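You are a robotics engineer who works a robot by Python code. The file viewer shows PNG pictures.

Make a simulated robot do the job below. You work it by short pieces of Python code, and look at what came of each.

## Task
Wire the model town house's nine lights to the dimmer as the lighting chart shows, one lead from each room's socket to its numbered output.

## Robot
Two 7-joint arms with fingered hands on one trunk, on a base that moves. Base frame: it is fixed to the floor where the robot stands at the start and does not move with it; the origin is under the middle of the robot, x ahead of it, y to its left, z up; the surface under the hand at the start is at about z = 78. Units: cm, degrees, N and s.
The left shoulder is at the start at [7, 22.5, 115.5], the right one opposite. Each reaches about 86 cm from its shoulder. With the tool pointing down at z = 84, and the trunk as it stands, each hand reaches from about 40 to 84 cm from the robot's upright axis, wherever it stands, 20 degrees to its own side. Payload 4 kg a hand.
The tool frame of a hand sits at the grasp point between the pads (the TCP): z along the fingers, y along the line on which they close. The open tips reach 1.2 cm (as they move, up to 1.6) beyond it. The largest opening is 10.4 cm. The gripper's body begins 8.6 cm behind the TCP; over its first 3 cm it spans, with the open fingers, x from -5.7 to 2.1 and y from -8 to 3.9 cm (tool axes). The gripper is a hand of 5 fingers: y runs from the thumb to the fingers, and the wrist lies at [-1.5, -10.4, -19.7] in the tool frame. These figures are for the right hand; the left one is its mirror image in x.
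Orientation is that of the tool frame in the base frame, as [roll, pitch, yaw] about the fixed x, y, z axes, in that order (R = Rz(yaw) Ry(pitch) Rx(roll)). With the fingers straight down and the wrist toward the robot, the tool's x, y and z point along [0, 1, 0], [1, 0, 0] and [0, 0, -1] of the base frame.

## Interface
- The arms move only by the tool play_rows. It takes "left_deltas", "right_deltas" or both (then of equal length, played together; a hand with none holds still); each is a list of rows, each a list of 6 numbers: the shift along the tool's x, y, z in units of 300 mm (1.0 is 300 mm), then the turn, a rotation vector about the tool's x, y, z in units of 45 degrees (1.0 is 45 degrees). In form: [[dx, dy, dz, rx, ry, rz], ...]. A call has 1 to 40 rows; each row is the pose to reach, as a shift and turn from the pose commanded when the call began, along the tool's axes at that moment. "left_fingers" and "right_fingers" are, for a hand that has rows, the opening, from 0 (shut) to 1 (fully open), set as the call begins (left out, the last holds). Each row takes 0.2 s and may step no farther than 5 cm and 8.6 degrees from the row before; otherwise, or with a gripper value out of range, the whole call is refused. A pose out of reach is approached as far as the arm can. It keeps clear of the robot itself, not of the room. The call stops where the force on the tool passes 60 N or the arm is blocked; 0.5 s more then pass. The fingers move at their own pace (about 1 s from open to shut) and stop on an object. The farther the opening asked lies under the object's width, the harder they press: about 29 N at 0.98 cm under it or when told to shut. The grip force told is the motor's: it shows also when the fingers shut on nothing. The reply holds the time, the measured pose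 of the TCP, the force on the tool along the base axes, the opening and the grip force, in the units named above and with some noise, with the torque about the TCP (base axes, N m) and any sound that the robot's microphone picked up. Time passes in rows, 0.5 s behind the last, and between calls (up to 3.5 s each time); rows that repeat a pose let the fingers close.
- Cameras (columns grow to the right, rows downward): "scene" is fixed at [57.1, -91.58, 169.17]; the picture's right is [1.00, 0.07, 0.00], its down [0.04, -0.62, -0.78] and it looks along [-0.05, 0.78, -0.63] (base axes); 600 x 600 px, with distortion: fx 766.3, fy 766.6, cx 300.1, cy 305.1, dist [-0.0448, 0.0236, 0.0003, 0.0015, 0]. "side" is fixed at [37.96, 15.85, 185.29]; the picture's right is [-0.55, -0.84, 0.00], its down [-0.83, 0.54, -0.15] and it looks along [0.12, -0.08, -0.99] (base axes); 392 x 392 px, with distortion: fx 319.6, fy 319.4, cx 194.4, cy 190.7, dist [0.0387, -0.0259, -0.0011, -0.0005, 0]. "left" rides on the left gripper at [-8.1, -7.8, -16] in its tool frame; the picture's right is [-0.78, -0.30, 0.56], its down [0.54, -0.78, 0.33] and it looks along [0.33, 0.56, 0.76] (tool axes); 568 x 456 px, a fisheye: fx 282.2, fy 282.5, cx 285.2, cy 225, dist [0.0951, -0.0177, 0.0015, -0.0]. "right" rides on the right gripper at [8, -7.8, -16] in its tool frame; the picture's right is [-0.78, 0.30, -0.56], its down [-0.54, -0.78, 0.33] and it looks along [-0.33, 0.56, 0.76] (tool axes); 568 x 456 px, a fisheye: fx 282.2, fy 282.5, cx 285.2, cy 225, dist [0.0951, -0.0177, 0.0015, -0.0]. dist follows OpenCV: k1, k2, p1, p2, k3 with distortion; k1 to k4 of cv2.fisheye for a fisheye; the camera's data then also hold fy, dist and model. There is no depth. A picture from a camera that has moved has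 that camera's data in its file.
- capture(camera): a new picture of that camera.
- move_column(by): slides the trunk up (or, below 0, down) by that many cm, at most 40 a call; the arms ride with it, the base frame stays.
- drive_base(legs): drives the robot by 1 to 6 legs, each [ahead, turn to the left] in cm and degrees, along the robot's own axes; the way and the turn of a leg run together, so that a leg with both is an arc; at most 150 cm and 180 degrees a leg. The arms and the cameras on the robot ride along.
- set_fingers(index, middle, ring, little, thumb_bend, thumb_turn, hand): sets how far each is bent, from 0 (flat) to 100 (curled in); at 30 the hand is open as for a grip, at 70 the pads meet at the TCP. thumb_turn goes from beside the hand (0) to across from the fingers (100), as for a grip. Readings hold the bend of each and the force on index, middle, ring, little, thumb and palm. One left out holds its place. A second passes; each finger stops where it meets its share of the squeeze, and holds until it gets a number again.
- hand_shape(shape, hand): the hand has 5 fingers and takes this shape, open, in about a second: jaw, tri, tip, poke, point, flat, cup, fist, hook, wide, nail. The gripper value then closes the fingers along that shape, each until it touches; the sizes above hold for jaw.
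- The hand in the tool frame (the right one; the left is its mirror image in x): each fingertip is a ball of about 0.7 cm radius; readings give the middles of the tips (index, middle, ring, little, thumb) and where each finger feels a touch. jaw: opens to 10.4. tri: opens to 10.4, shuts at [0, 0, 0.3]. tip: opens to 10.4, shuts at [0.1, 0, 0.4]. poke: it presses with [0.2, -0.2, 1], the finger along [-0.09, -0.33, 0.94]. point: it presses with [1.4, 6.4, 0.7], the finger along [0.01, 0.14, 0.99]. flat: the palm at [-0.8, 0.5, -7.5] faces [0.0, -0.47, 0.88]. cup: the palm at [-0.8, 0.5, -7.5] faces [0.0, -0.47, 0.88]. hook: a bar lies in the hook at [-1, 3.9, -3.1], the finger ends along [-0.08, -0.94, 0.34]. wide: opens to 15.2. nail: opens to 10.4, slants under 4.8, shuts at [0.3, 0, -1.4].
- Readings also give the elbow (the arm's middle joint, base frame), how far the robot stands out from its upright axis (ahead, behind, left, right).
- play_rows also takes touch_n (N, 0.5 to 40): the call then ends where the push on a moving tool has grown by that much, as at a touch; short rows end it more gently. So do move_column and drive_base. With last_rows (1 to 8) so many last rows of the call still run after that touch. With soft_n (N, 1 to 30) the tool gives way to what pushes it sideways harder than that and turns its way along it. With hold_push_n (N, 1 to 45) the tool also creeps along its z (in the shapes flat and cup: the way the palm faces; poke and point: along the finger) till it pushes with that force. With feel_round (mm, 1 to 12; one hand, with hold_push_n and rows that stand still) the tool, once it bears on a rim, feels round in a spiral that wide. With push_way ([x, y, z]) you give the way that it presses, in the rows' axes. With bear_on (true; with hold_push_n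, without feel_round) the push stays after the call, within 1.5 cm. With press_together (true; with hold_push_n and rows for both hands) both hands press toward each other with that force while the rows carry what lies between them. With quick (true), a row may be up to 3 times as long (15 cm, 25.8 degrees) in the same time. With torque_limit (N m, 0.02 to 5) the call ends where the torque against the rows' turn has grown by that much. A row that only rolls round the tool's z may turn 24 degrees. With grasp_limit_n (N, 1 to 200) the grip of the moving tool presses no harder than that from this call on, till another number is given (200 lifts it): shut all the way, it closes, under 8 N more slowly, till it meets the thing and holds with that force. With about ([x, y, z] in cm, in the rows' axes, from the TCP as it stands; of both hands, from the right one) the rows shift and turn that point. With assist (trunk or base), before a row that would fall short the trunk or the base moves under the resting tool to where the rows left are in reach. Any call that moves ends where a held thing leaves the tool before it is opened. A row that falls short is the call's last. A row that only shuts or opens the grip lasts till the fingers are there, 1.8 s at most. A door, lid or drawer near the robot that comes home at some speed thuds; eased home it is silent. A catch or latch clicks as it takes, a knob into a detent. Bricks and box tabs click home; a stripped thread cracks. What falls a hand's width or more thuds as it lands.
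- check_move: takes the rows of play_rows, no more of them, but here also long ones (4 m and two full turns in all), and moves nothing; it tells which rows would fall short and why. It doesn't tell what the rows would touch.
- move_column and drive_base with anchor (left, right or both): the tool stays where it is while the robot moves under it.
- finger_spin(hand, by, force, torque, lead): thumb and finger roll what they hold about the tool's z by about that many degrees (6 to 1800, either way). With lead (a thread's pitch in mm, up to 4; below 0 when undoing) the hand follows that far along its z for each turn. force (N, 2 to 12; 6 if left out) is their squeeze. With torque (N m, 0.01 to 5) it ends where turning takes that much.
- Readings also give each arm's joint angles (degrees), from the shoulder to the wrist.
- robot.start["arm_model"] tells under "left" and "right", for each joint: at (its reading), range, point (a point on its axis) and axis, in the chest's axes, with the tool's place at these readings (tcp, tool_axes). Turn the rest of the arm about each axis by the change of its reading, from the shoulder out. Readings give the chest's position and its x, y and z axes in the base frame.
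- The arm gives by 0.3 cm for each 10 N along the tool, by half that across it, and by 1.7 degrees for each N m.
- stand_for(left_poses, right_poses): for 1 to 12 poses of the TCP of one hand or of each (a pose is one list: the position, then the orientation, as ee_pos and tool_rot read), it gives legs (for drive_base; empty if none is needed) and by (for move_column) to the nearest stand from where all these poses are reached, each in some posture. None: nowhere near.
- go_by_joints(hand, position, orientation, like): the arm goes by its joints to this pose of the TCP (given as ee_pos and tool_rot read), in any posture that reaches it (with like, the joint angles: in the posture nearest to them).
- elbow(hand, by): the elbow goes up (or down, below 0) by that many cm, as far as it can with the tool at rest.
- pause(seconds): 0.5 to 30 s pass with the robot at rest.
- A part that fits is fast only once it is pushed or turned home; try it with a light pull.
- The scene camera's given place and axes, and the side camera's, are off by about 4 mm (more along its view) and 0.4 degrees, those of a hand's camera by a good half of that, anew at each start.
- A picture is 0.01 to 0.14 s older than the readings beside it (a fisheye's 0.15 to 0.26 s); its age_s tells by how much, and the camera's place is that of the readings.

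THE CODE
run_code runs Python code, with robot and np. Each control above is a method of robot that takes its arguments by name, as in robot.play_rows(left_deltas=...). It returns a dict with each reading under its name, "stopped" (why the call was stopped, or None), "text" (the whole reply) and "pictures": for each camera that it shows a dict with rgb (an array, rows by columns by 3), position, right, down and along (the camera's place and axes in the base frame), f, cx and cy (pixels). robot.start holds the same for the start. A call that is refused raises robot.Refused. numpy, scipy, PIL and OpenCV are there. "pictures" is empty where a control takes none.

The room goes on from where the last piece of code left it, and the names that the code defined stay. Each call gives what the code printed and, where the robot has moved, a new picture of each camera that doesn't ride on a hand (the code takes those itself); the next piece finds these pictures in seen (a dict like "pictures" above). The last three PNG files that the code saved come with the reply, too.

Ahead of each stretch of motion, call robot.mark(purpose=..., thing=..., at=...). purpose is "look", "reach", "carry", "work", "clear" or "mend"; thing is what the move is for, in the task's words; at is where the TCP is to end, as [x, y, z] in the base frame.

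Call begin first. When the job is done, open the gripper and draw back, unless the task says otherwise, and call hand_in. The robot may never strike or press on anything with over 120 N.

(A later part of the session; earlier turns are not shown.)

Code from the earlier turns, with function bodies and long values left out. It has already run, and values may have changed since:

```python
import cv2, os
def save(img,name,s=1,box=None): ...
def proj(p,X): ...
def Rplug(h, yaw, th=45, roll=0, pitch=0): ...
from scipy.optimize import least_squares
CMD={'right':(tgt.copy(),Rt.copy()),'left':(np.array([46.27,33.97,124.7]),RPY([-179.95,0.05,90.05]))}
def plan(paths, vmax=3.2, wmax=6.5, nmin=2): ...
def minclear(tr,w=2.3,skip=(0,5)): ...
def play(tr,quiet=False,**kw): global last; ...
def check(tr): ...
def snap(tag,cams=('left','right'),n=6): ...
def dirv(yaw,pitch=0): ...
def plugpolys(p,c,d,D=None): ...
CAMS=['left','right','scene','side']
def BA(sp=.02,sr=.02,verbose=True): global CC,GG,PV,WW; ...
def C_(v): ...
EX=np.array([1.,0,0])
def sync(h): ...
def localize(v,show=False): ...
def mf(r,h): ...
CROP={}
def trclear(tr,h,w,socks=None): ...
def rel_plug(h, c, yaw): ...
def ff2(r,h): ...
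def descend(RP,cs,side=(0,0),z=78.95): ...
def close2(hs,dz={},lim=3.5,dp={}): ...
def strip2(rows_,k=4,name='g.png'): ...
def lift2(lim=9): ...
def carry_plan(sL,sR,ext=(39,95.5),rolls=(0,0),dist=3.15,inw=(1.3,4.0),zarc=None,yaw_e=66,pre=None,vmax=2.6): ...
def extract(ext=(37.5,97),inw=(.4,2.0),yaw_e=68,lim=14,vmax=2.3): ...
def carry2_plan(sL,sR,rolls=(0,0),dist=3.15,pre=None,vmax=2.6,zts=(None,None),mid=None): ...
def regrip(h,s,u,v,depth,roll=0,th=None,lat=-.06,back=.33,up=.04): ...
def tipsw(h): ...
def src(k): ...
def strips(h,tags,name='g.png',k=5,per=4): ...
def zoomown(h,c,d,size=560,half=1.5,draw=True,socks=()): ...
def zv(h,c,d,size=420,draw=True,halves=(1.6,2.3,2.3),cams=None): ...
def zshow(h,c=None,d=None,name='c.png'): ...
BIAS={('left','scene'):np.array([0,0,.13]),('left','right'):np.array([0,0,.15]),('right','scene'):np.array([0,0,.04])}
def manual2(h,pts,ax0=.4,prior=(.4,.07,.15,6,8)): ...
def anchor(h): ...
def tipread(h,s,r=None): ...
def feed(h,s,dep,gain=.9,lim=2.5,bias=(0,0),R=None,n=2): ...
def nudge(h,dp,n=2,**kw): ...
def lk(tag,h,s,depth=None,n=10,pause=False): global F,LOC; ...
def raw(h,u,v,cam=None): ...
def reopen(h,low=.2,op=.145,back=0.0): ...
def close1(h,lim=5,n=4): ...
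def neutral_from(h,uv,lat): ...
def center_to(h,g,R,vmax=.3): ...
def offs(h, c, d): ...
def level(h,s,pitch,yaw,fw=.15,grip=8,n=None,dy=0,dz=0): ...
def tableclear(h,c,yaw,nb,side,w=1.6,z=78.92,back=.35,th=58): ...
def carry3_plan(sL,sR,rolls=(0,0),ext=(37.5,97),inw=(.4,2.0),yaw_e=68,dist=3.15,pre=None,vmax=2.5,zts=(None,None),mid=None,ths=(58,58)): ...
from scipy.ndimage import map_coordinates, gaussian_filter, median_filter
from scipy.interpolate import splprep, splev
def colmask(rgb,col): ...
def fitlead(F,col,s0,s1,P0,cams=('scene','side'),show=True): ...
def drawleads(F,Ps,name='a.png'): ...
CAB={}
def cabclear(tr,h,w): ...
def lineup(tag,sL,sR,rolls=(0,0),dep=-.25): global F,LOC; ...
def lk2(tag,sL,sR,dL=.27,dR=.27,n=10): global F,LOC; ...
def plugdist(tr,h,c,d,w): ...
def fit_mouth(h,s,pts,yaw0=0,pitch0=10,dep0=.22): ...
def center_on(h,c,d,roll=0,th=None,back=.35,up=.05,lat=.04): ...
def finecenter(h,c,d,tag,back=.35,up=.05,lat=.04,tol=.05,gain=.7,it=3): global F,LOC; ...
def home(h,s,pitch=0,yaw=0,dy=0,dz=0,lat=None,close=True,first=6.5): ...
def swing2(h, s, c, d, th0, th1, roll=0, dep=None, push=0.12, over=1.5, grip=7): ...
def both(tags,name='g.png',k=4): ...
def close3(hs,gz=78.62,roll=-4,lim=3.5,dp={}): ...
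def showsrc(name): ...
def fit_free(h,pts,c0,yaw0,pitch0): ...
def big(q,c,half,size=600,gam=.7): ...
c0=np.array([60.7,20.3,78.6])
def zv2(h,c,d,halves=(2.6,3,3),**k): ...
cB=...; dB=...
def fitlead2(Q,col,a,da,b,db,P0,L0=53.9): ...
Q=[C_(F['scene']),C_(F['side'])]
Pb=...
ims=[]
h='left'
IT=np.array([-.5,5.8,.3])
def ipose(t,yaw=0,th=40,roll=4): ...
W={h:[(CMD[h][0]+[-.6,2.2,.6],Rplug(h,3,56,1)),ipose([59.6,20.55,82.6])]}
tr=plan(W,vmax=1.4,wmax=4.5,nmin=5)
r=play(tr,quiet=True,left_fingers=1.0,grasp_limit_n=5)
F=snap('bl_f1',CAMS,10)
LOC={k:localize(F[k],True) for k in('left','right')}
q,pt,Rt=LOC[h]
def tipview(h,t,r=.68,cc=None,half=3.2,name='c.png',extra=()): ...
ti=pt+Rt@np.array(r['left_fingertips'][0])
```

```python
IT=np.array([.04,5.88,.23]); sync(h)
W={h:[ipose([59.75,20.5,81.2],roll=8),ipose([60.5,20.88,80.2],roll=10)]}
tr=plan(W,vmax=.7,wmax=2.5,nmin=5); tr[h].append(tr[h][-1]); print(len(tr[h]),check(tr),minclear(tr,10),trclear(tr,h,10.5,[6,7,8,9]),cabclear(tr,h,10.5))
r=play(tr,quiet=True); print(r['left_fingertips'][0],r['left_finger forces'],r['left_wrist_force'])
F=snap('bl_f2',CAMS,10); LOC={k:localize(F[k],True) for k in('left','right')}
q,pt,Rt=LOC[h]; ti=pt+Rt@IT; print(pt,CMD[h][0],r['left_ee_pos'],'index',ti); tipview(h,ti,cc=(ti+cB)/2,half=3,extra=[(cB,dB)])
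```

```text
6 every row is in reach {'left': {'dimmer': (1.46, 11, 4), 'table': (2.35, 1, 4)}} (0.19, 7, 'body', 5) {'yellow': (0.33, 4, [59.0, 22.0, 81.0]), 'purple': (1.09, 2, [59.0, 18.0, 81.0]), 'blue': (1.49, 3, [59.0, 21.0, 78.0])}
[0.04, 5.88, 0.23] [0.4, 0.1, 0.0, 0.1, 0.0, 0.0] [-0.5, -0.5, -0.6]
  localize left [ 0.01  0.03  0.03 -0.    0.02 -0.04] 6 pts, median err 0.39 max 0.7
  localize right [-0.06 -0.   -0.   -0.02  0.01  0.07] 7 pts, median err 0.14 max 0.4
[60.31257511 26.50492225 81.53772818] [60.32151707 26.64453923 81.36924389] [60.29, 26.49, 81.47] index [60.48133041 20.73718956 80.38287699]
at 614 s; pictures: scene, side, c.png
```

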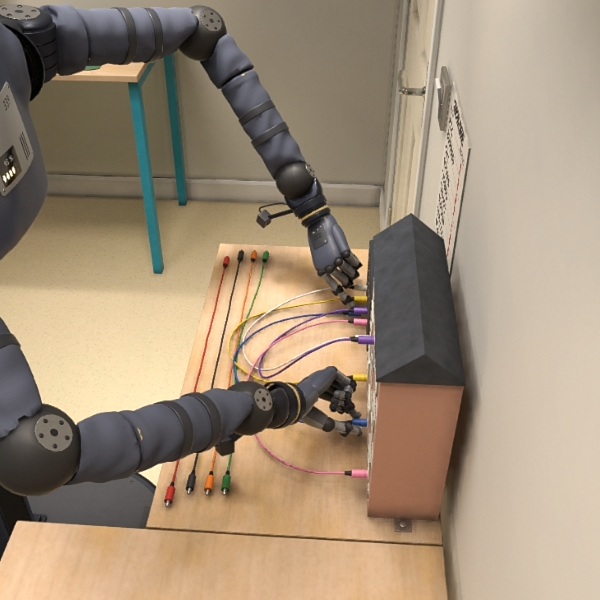

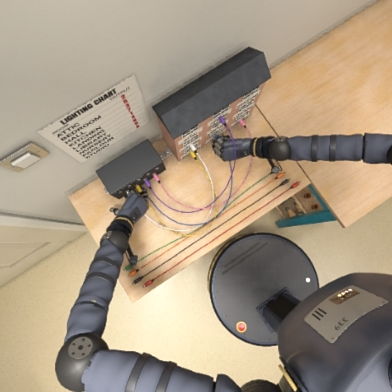

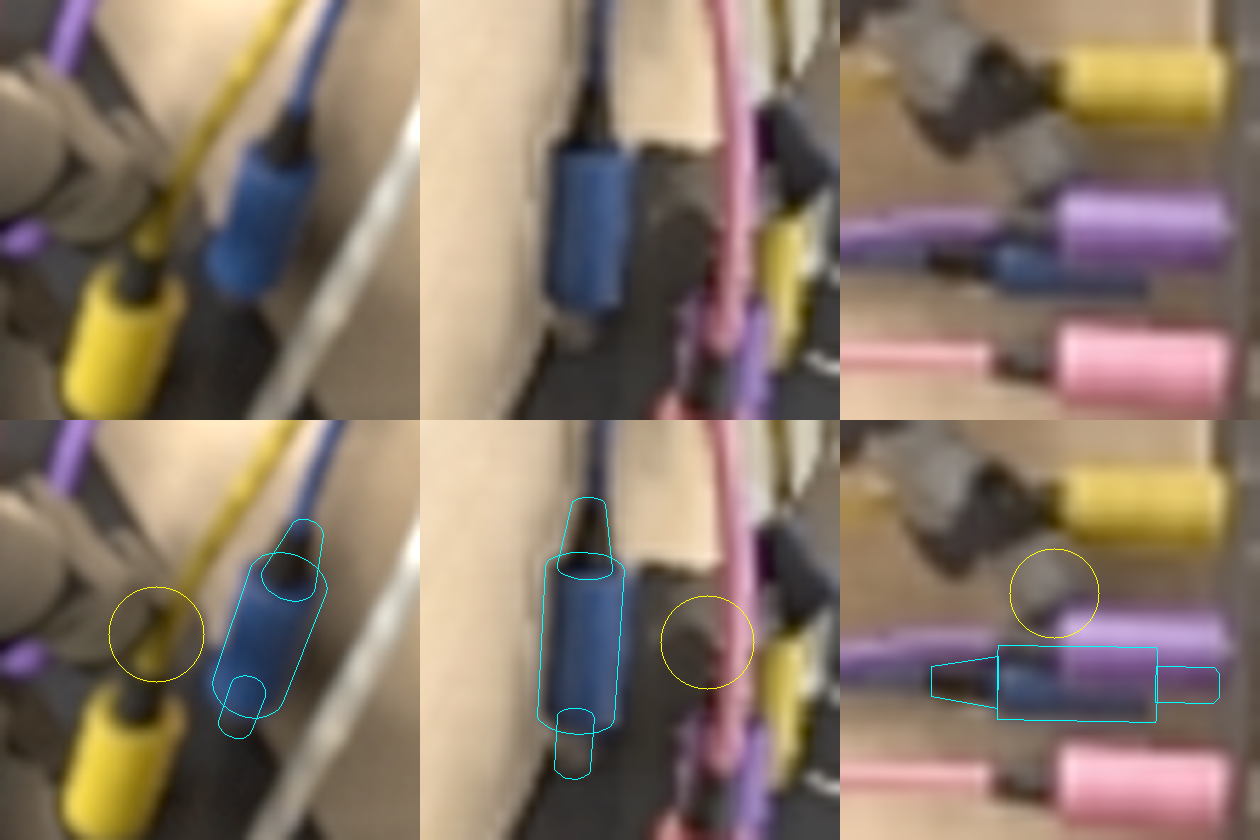

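```python
p,R=CMD[h]
tr={h:[(p+[0,0,-.13*i],R) for i in range(1,7)]}
r=play(tr,quiet=True,touch_n=1.8); print(r['stopped'],r['left_fingertips'][0],r['left_finger forces'],r['left_wrist_force'],r['left_touch'])
F=snap('bl_f3',CAMS,10); LOC={k:localize(F[k],True) for k in('left','right')}
q,pt,Rt=LOC[h]; ti=pt+Rt@np.array(r['left_fingertips'][0]); print(pt,CMD[h][0],r['left_ee_pos'],'index',ti); tipview(h,ti,cc=(ti+cB)/2,half=3,extra=[(cB,dB)])
```

```text
stopped in row 6 (left hand): the force on the tool changed by as much as was asked; the commanded pose now lies on the row's line, as far along as the tool got [-0.02, 5.7, 0.2] [0.8, 0.0, 0.0, 0.0, 0.1, 0.0] [-0.6, -0.7, -0.4] [[-0.4, 5.75, 0.7], None, None, None, None]
  localize left [-0.03 -0.06  0.02  0.05  0.   -0.02] 6 pts, median err 0.39 max 0.8
  localize right [-0.06  0.01 -0.03 -0.02  0.01  0.08] 7 pts, median err 0.14 max 0.4
[60.20322607 26.36789253 81.02542621] [60.24 26.57 81.  ] [60.24, 26.57, 81.0] index [60.30428021 20.77785508 79.89774298]
at 627 s; pictures: scene, side, c.png
```

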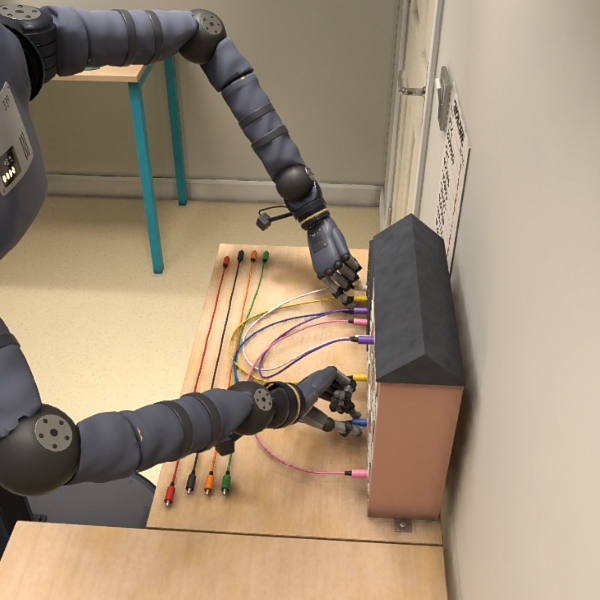

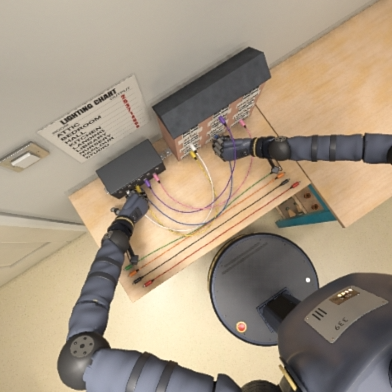

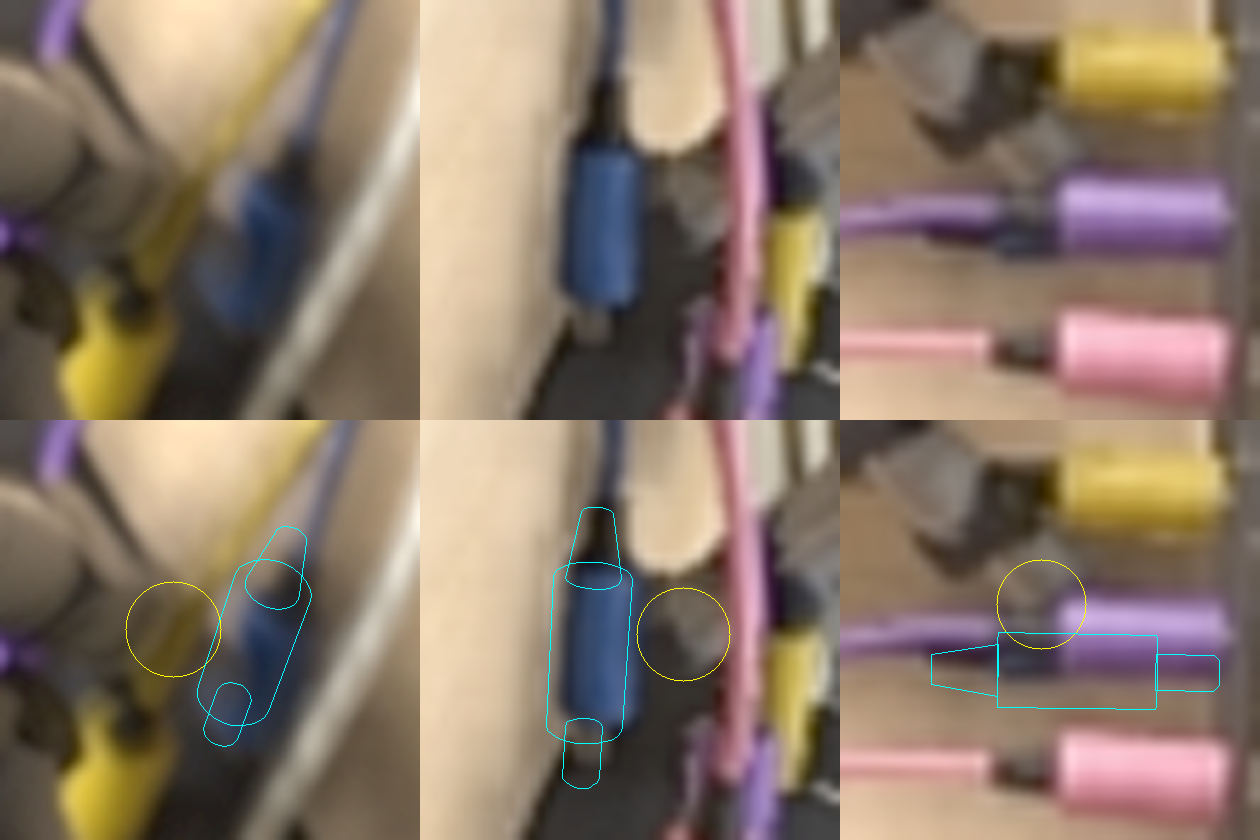

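```python
last=robot.pause(seconds=.5)
F=snap('bl_f4',('left','right','scene'),6); LOC={k:localize(F[k],True) for k in('left','right')}
r=last; print(r['left_fingertips'][0],r['left_finger forces'],r['left_wrist_force'],r['left_touch'])
q,pt,Rt=LOC[h]; ti=pt+Rt@np.array(r['left_fingertips'][0]); print(pt,CMD[h][0],r['left_ee_pos'],'index',ti); tipview(h,ti,cc=(ti+cB)/2,half=3,extra=[(cB,dB)],name='b.png')
save(np.vstack([zv2('left',cB,dB,draw=False),zv2('left',cB,dB)]),'c.png')
```

```text
localize left [-0.01 -0.    0.04  0.02  0.02 -0.04] 6 pts, median err 0.39 max 0.8
  localize right [-0.06  0.01 -0.01 -0.02  0.01  0.08] 7 pts, median err 0.13 max 0.4
[-0.01, 5.13, 0.37] [2.5, 0.0, 0.0, 0.1, 0.0, 0.0] [-0.8, -1.7, 1.4] [[-0.09, 4.28, -1.08], None, None, None, None]
[60.25145816 26.46894908 81.04113439] [60.24 26.57 81.  ] [60.25, 26.57, 81.05] index [60.47419345 21.4635896  79.87895304]
   left relief end, rear, front, tip: [[254, 107], [233, 165], [189, 291], [173, 336]]
   right relief end, rear, front, tip: [[225, 83], [221, 148], [212, 296], [209, 352]]
   scene relief end, rear, front, tip: [[79, 224], [145, 225], [303, 227], [366, 228]]
at 635 s; pictures: scene, side, b.png, c.png
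```

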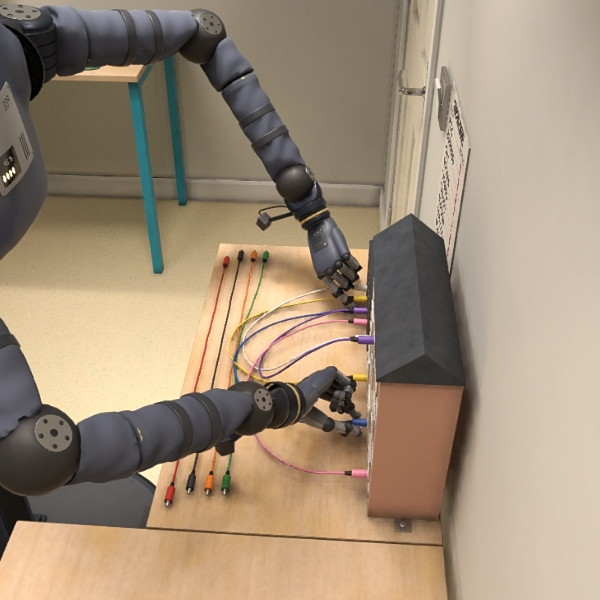

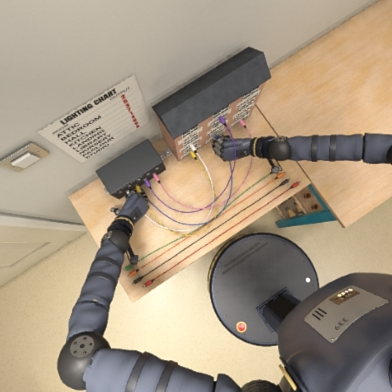

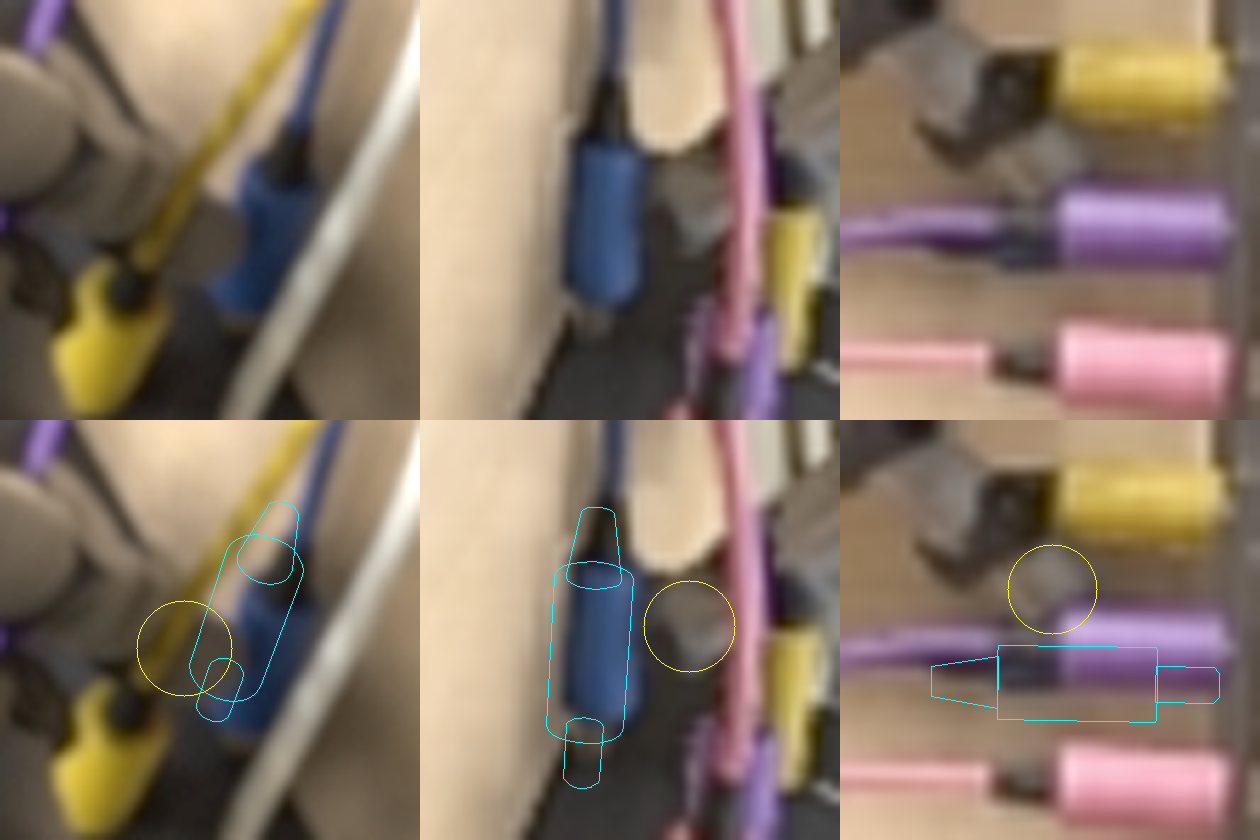

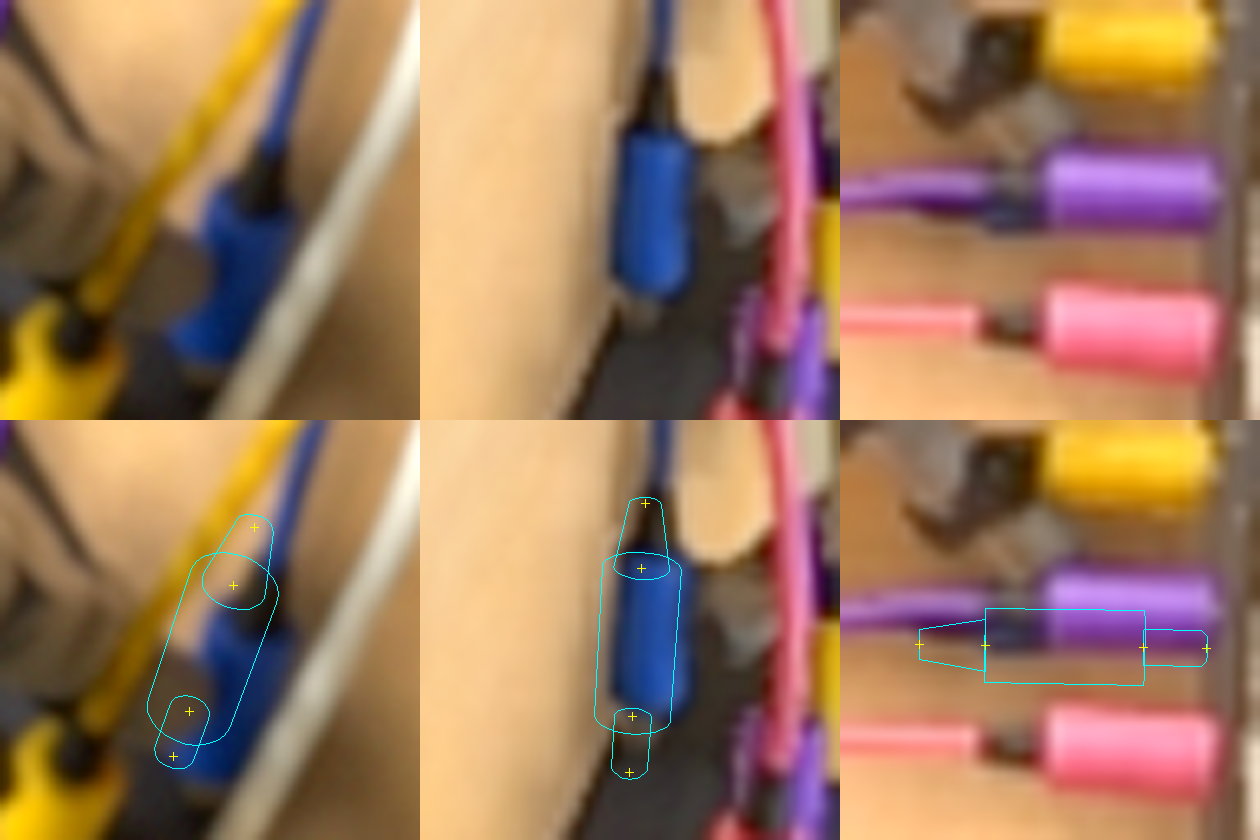

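```python
p,R=CMD[h]
robot.mark(purpose='mend',thing='draw the fallen blue plug out from under the lower row',at=list(p+[-10.5,-1.2,-.1]))
tr={h:[(p+[dx,-.05,dz],R) for dx,dz in((0,0),(-.1,-.03),(-.4,-.06),(-.9,-.1),(-1.5,-.1),(-2.1,-.1),(-2.6,-.1),(-2.9,-.1),(-3,-.1),(-3,-.1))]}
r=play(tr,quiet=True,left_fingers=1.0); print(r['stopped'],r['left_fingertips'][0],r['left_finger forces'],r['left_wrist_force'],r['left_touch'])
F=snap('bl_f5',('left','right','scene'),4); LOC={k:localize(F[k],True) for k in('left','right')}
q,pt,Rt=LOC[h]; ti=pt+Rt@np.array(r['left_fingertips'][0]); print(pt,CMD[h][0],r['left_ee_pos'],'index',ti); tipview(h,ti,cc=(ti+cB-EX*3)/2,half=3.5,extra=[(cB-EX*3,dB)],name='b.png')
```

```text
Traceback (most recent call last):
  File "code306", line 4, in <module>
    r=play(tr,quiet=True,left_fingers=1.0); print(r['stopped'],r['left_fingertips'][0],r['left_finger forces'],r['left_wrist_force'],r['left_touch'])
                                                                                                                                     ~^^^^^^^^^^^^^^
KeyError: 'left_touch'
at 638 s; pictures: scene, side
```

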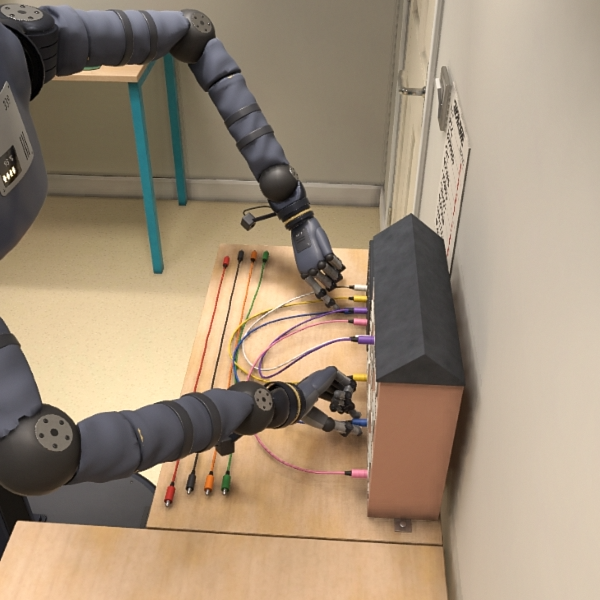

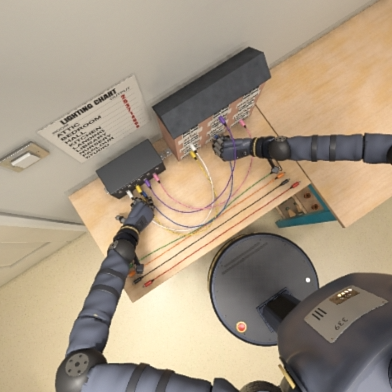

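```python
r=last; print(r['stopped'],r['left_fingertips'][0],r['left_finger forces'],r['left_wrist_force'],r.get('left_touch'))
F=snap('bl_f5',('left','right','scene'),6); LOC={k:localize(F[k],True) for k in('left','right')}
q,pt,Rt=LOC[h]; ti=pt+Rt@np.array(r['left_fingertips'][0]); print(pt,CMD[h][0],r['left_ee_pos'],'index',ti); tipview(h,ti,cc=(ti+cB)/2,half=4,extra=[(cB,dB)],name='b.png')
save(np.vstack([zv2('left',cB,dB,draw=False),zv2('left',cB,dB)]),'c.png')
```

```text
None [-0.16, 5.86, 0.19] [0.1, 0.0, 0.1, 0.1, 0.0, 0.0] [0.8, 0.3, -0.5] None
  localize right [-0.06  0.   -0.01 -0.02  0.01  0.07] 7 pts, median err 0.16 max 0.4
[57.26851694 26.49259877 80.89662773] [57.24 26.52 80.9 ] [57.23, 26.51, 80.89] index [57.26577214 20.76289255 79.64292953]
   left relief end, rear, front, tip: [[251, 121], [233, 174], [192, 291], [177, 332]]
   right relief end, rear, front, tip: [[226, 83], [223, 147], [213, 296], [210, 352]]
   scene relief end, rear, front, tip: [[79, 224], [145, 225], [303, 227], [366, 228]]
at 645 s; pictures: b.png, c.png
```

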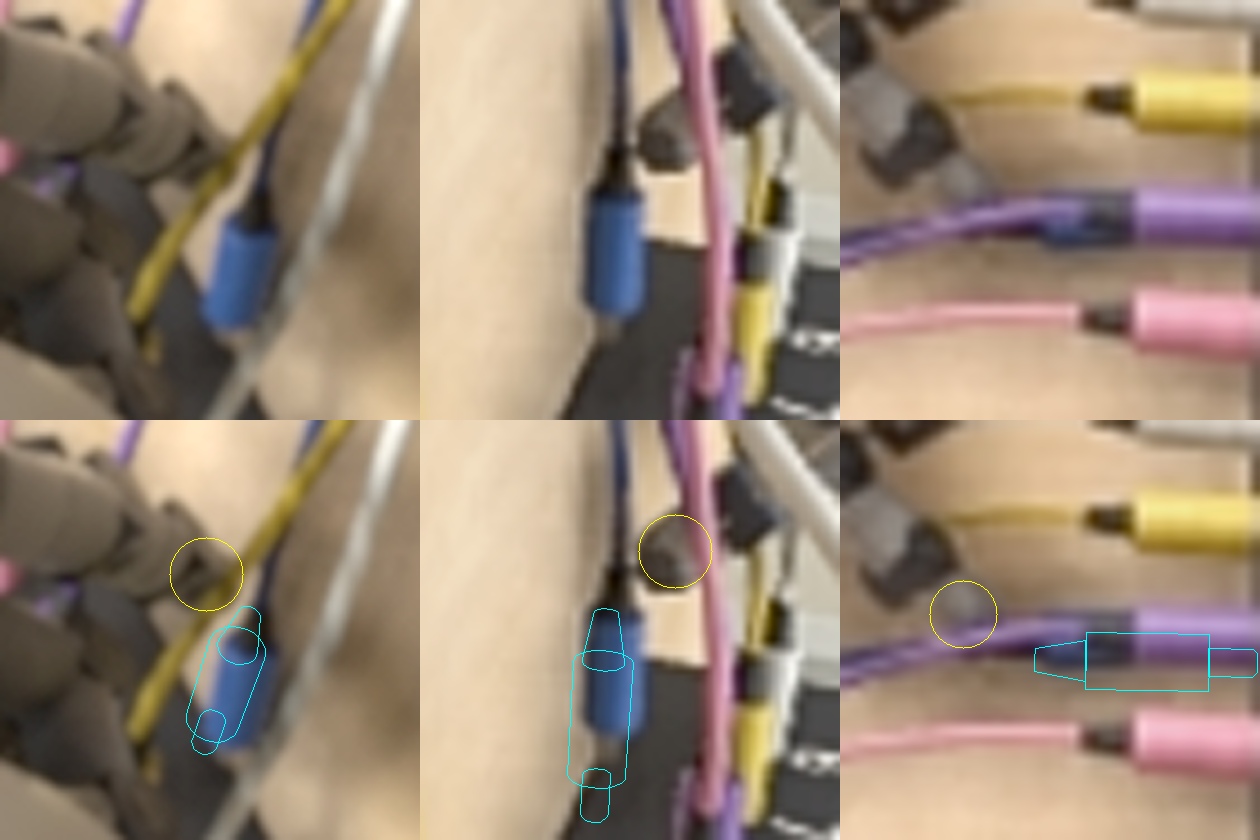

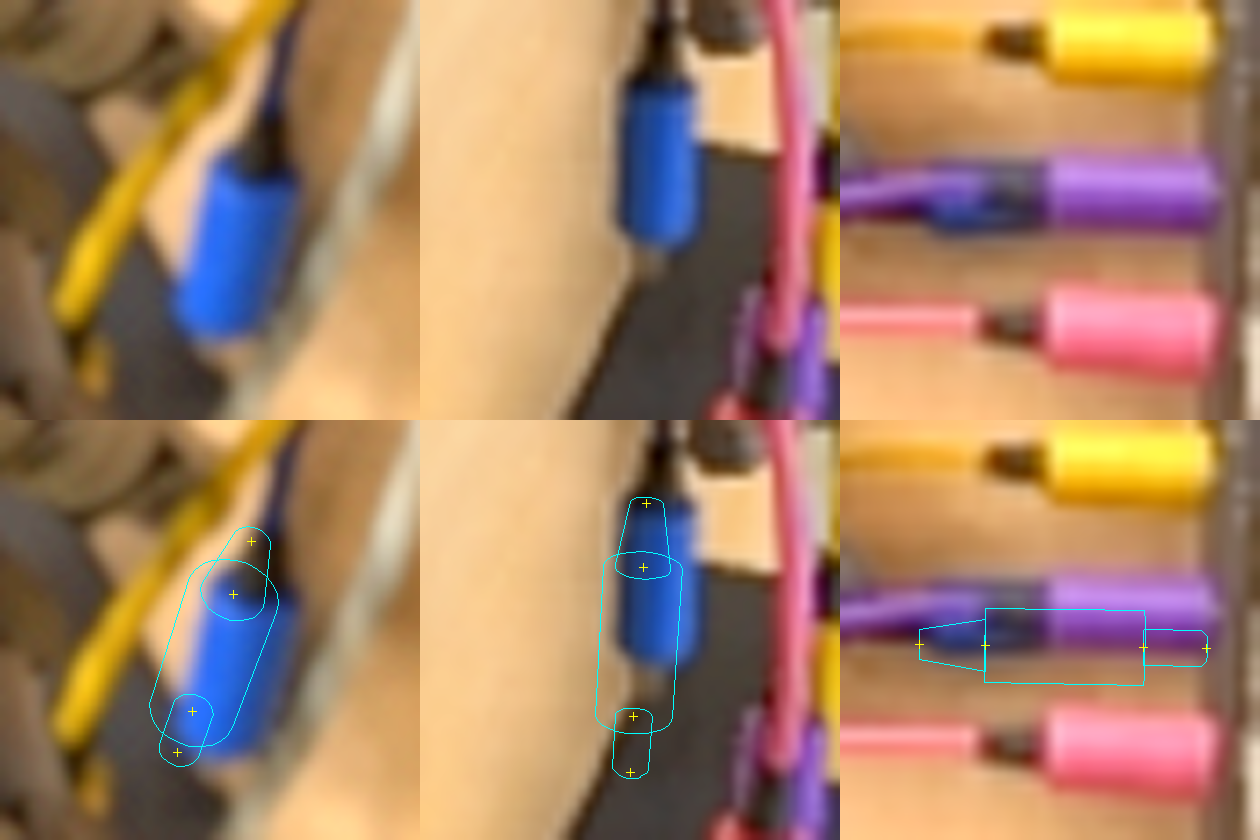

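```python
def fit_lying(h,pts,c0,yaw0):
    def par(x): return np.array([c0[0]+x[0],c0[1]+x[1],78.57+x[3]]),dirv(yaw0+x[2])
    def f(x):
        c,d=par(x); e=[]
        for cam,s,u,v,sg in pts:
            qq,u0,v0,k=CROP[h,cam]; e+=list((((proj(qq,c+d*s+BIAS.get((h,cam),0))-[u0,v0]+.5)*k-.5)-[u,v])/sg)
        return np.r_[e,x/np.array([2,2,30,.05])]
    s=least_squares(f,np.zeros(4)); c,d=par(s.x); print('res',s.fun.round(1),'c',c.round(2),'yaw',round(yaw0+s.x[2],1)); return c,d
cB,dB=fit_lying('left',[('left',-1.2,255,178,4),('left',-2.2,272,122,6),('left',1.2,217,315,6),('right',-1.2,240,88,6),('right',1.2,238,243,6),('scene',-1.2,92,203,8)],cB,0)
save(np.vstack([zv2('left',cB,dB,draw=False),zv2('left',cB,dB)]),'c.png')
for yaw,roll,th in((0,10,40),(12,18,40),(15,22,45),(20,20,50)):
    p,R=ipose([cB[0]-.55,cB[1],79.75],yaw,th,roll); tr={h:[(p,R)]}; print(yaw,roll,th,minclear(tr,10.5),trclear(tr,h,10.5,[6,7,8,9]),cabclear(tr,h,10.5),check(tr)[:30])
```

```text
res [ 0.5 -0.   0.  -0.6  1.2 -1.3  1.5  1.4 -0.1 -0.5  1.6 -1.6 -0.3  0.3  0.2  0.1] c [60.28 21.54 78.57] yaw 5.4
   left relief end, rear, front, tip: [[242, 107], [227, 165], [196, 290], [184, 335]]
   right relief end, rear, front, tip: [[234, 80], [229, 142], [218, 286], [214, 340]]
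   scene relief end, rear, front, tip: [[68, 224], [138, 223], [305, 220], [371, 219]]
0 10 40 {'left': {'dimmer': (2.23, 11, 0), 'table': (1.86, 1, 0)}} (-0.4, 7, 'cable', 0) {'yellow': (-0.34, 0, [58.0, 22.0, 81.0]), 'blue': (0.82, 0, [59.0, 21.0, 78.0])} every row is in reach
12 18 40 {'left': {'dimmer': (2.72, 11, 0), 'table': (1.82, 1, 0)}} (0.07, 7, 'cable', 0) {'purple': (1.5, 0, [58.0, 18.0, 81.0]), 'yellow': (0.07, 0, [58.0, 22.0, 81.0]), 'blue': (0.81, 0, [59.0, 21.0, 78.0])} every row is in reach
15 22 45 {'left': {'dimmer': (3.24, 11, 0), 'table': (1.7, 1, 0)}} (0.21, 7, 'cable', 0) {'purple': (1.27, 0, [58.0, 18.0, 81.0]), 'yellow': (0.21, 0, [58.0, 22.0, 81.0]), 'blue': (0.78, 0, [59.0, 21.0, 78.0])} every row is in reach
20 20 50 {'left': {'dimmer': (3.59, 1, 0), 'table': (1.62, 1, 0)}} (0.31, 7, 'cable', 0) {'purple': (1.13, 0, [57.0, 18.0, 81.0]), 'yellow': (0.31, 0, [58.0, 22.0, 81.0]), 'blue': (0.76, 0, [59.0, 21.0, 78.0])} every row is in reach
at 648 s; pictures: scene, side, c.png
```

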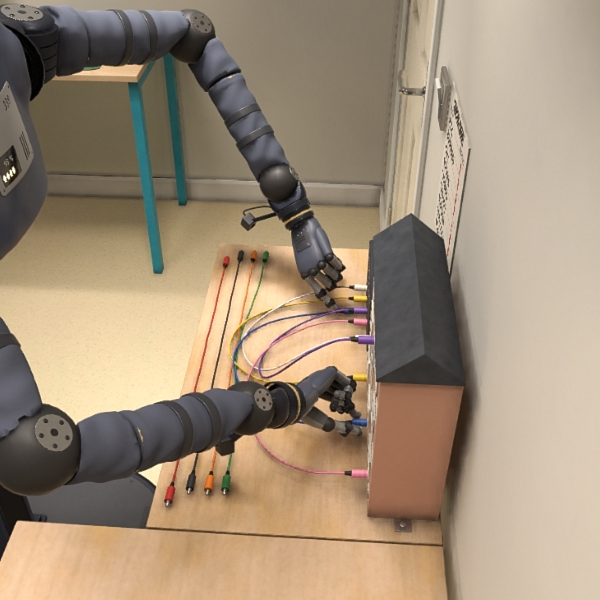

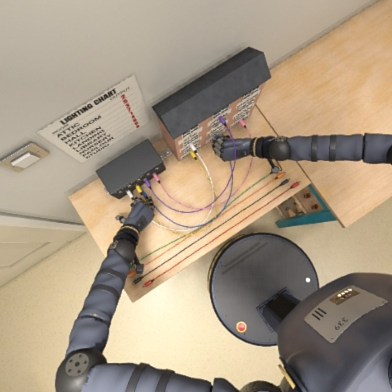

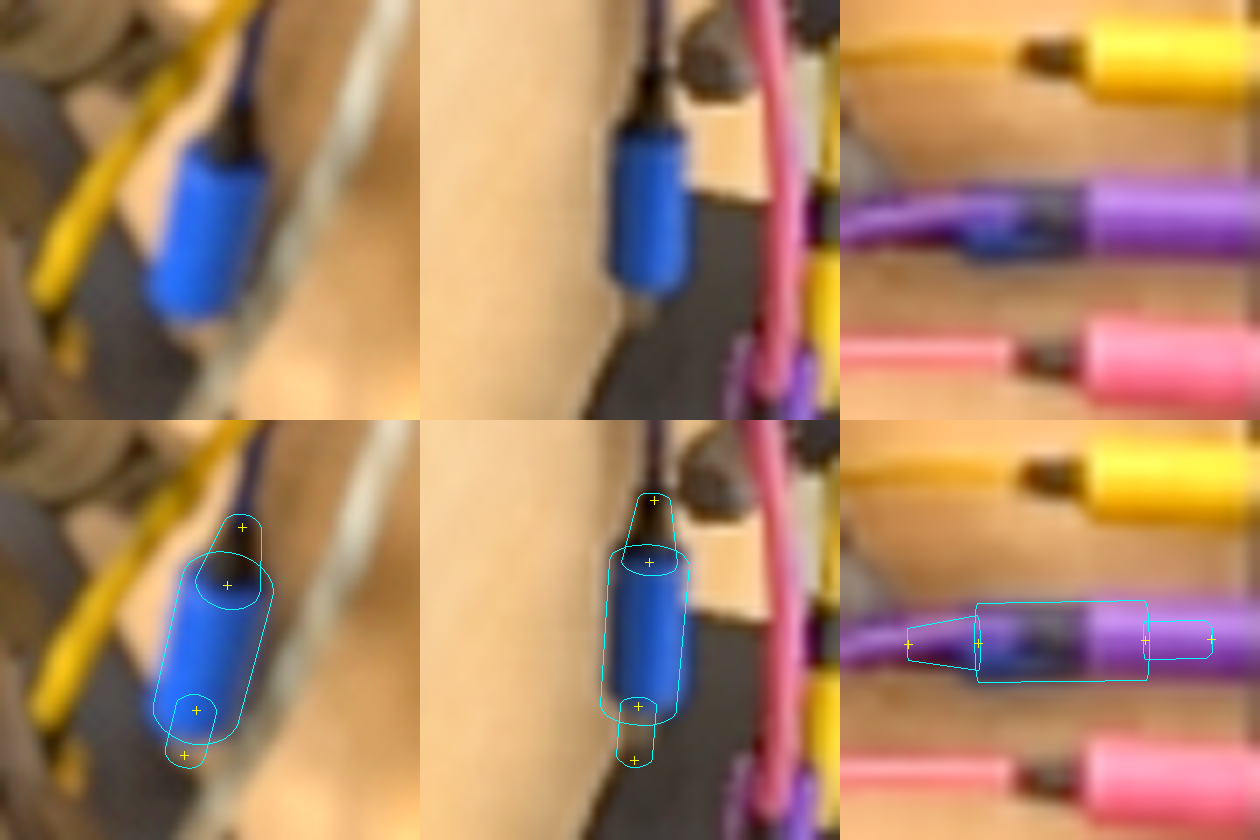

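```python
sync(h); print(CMD[h][0])
W={h:[ipose([58.4,20.9,80.1],8,43,15),ipose([59.8,21.52,80.0],15,45,20)]}
tr=plan(W,vmax=.7,wmax=3,nmin=5); tr[h].append(tr[h][-1]); print(len(tr[h]),check(tr),minclear(tr,10.5),trclear(tr,h,10.5,[6,7,8,9]),cabclear(tr,h,10.5))
robot.mark(purpose='mend',thing='set the index finger on the fallen blue plug',at=list(tr[h][-1][0]))
r=play(tr,quiet=True); print(r['left_fingertips'][0],r['left_finger forces'],r['left_wrist_force'],r.get('left_touch'))
F=snap('bl_f6',('left','right','scene'),5); LOC={k:localize(F[k],True) for k in('left','right')}
q,pt,Rt=LOC[h]; ti=pt+Rt@np.array(r['left_fingertips'][0]); print(pt,CMD[h][0],r['left_ee_pos'],'index',ti); tipview(h,ti,cc=(ti+cB)/2,half=3,extra=[(cB,dB)],name='b.png')
```

```text
[57.26851694 26.49259877 80.89662773]
9 every row is in reach {'left': {'dimmer': (3.24, 11, 7), 'table': (1.93, 1, 0)}} (0.11, 7, 'body', 7) {'purple': (1.21, 3, [57.0, 18.0, 81.0]), 'yellow': (0.13, 7, [59.0, 22.0, 81.0]), 'blue': (0.37, 0, [57.0, 21.0, 78.0])}
[-0.01, 5.81, 0.21] [0.0, 0.0, 0.0, 0.1, 0.1, 0.0] [-1.2, 0.5, 0.2] None
  localize left [-0.02 -0.01 -0.05  0.03 -0.02 -0.02] 5 pts, median err 0.43 max 0.9
  localize right [-0.06  0.01 -0.01 -0.02  0.01  0.08] 7 pts, median err 0.15 max 0.4
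[58.30864443 26.68975688 82.08977223] [58.1974026  26.76332121 82.13732642] [58.35, 26.69, 82.06] index [59.85016664 21.51147716 79.94281429]
at 656 s; pictures: scene, side, b.png
```

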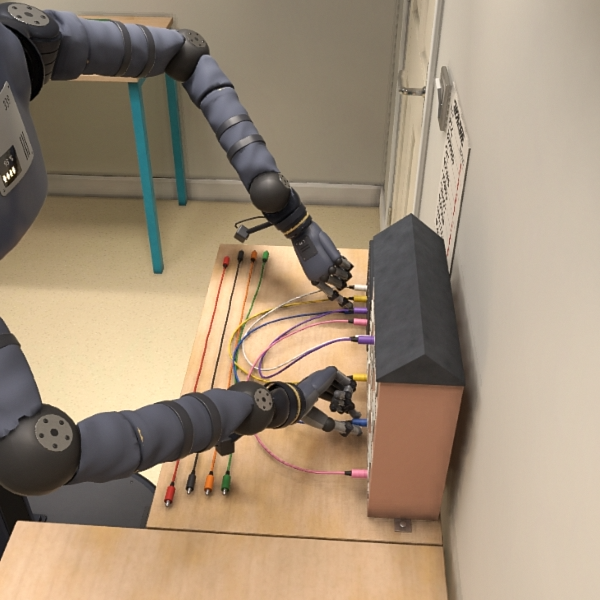

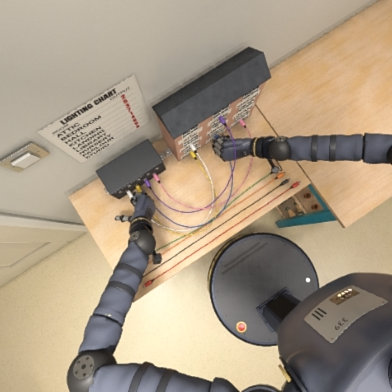

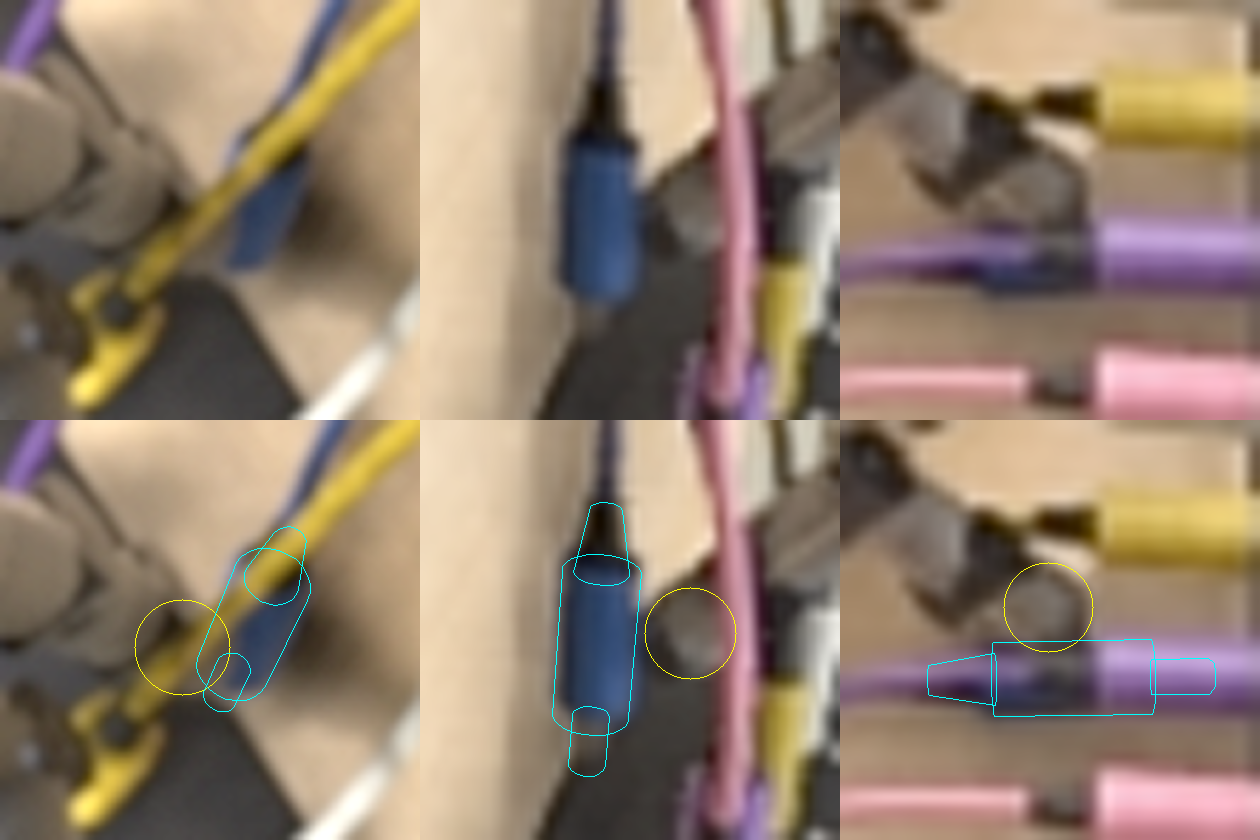

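```python
p,R=CMD[h]
robot.mark(purpose='mend',thing='draw the fallen blue plug out from under the lower row',at=list(p+[-10,-2,-.35]))
r=play({h:[(p+[0,0,dz],R) for dz in(-.15,-.3,-.38,-.38)]},quiet=True); print(r['left_fingertips'][0],r['left_finger forces'],mf(r,h),r.get('left_touch'),r['left_ee_pos'])
if r['left_finger forces'][0]<1.0:
    p,R=CMD[h]; r=play({h:[(p+[0,0,dz],R) for dz in(-.12,-.12)]},quiet=True); print(r['left_fingertips'][0],r['left_finger forces'],mf(r,h),r.get('left_touch'),r['left_ee_pos'])
if r['left_finger forces'][0]>=.8:
    p,R=CMD[h]; r=play({h:[(p+[-s,-s*.11-s*s*.008,0],R) for s in(.15,.45,.9,1.5,2.1,2.7,3.3,3.8,4)]},quiet=True); print(r['left_fingertips'][0],r['left_finger forces'],mf(r,h),r.get('left_touch'),r['left_ee_pos'])
F=snap('bl_f7',('left','right','scene'),3); LOC={k:localize(F[k],True) for k in('left','right')}
q,pt,Rt=LOC[h]; ti=pt+Rt@np.array(r['left_fingertips'][0]); print(pt,CMD[h][0],r['left_ee_pos'],'index',ti); ce=np.r_[ti[0]+.4,ti[1],78.57]; tipview(h,ti,cc=ce+[.5,0,.5],half=3.5,extra=[(ce,dirv(8))],name='b.png')
```

```text
[0.14, 5.86, 0.22] [3.2, 0.0, 0.1, 0.1, 0.1, 0.0] [-1.6, 0.1, 2.6] [[-0.32, 6.38, 0.67], None, None, None, None] [58.33, 26.68, 81.89]
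[0.01, 5.43, 0.4] [0.1, 0.1, 0.1, 0.0, 0.0, 0.0] [0.6, 0.3, -0.3] None [54.33, 26.13, 81.63]
  localize left [ 0.04 -0.03 -0.01  0.02  0.02  0.01] 4 pts, median err 0.32 max 0.9
  localize right [-0.06  0.   -0.01 -0.02  0.    0.08] 7 pts, median err 0.16 max 0.4
[54.25566423 26.07338301 81.59993478] [54.1974026  26.19532121 81.75732642] [54.33, 26.13, 81.63] index [55.84029892 21.32382221 79.46086837]
at 663 s; pictures: scene, side, b.png
```

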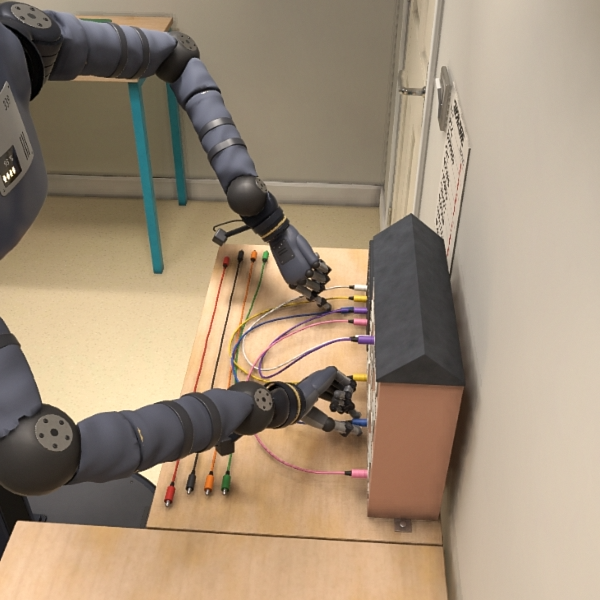

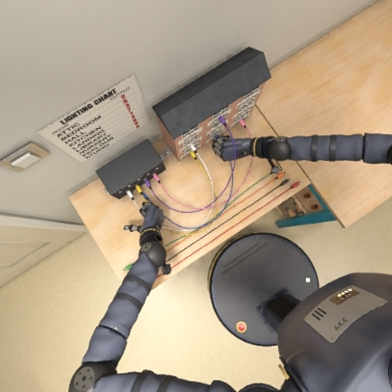

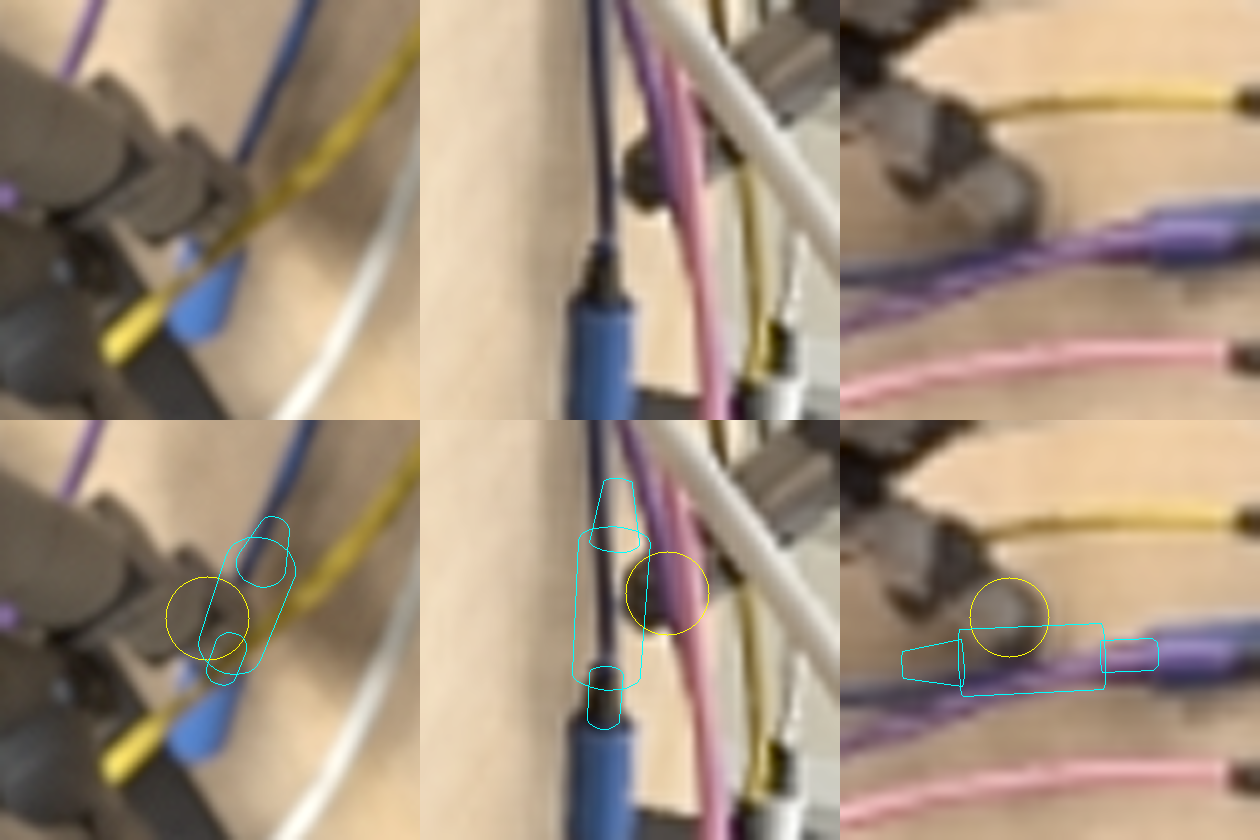

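```python
cB=np.array([59.5,21.45,78.57]); save(np.vstack([zv2('left',cB,dB,draw=False),zv2('left',cB,dB)]),'c.png')
```

```text
left relief end, rear, front, tip: [[246, 139], [229, 180], [191, 268], [178, 299]]
   right relief end, rear, front, tip: [[227, 78], [222, 142], [212, 288], [207, 344]]
   scene relief end, rear, front, tip: [[66, 225], [135, 224], [303, 222], [369, 221]]
at 663 s; pictures: c.png
```

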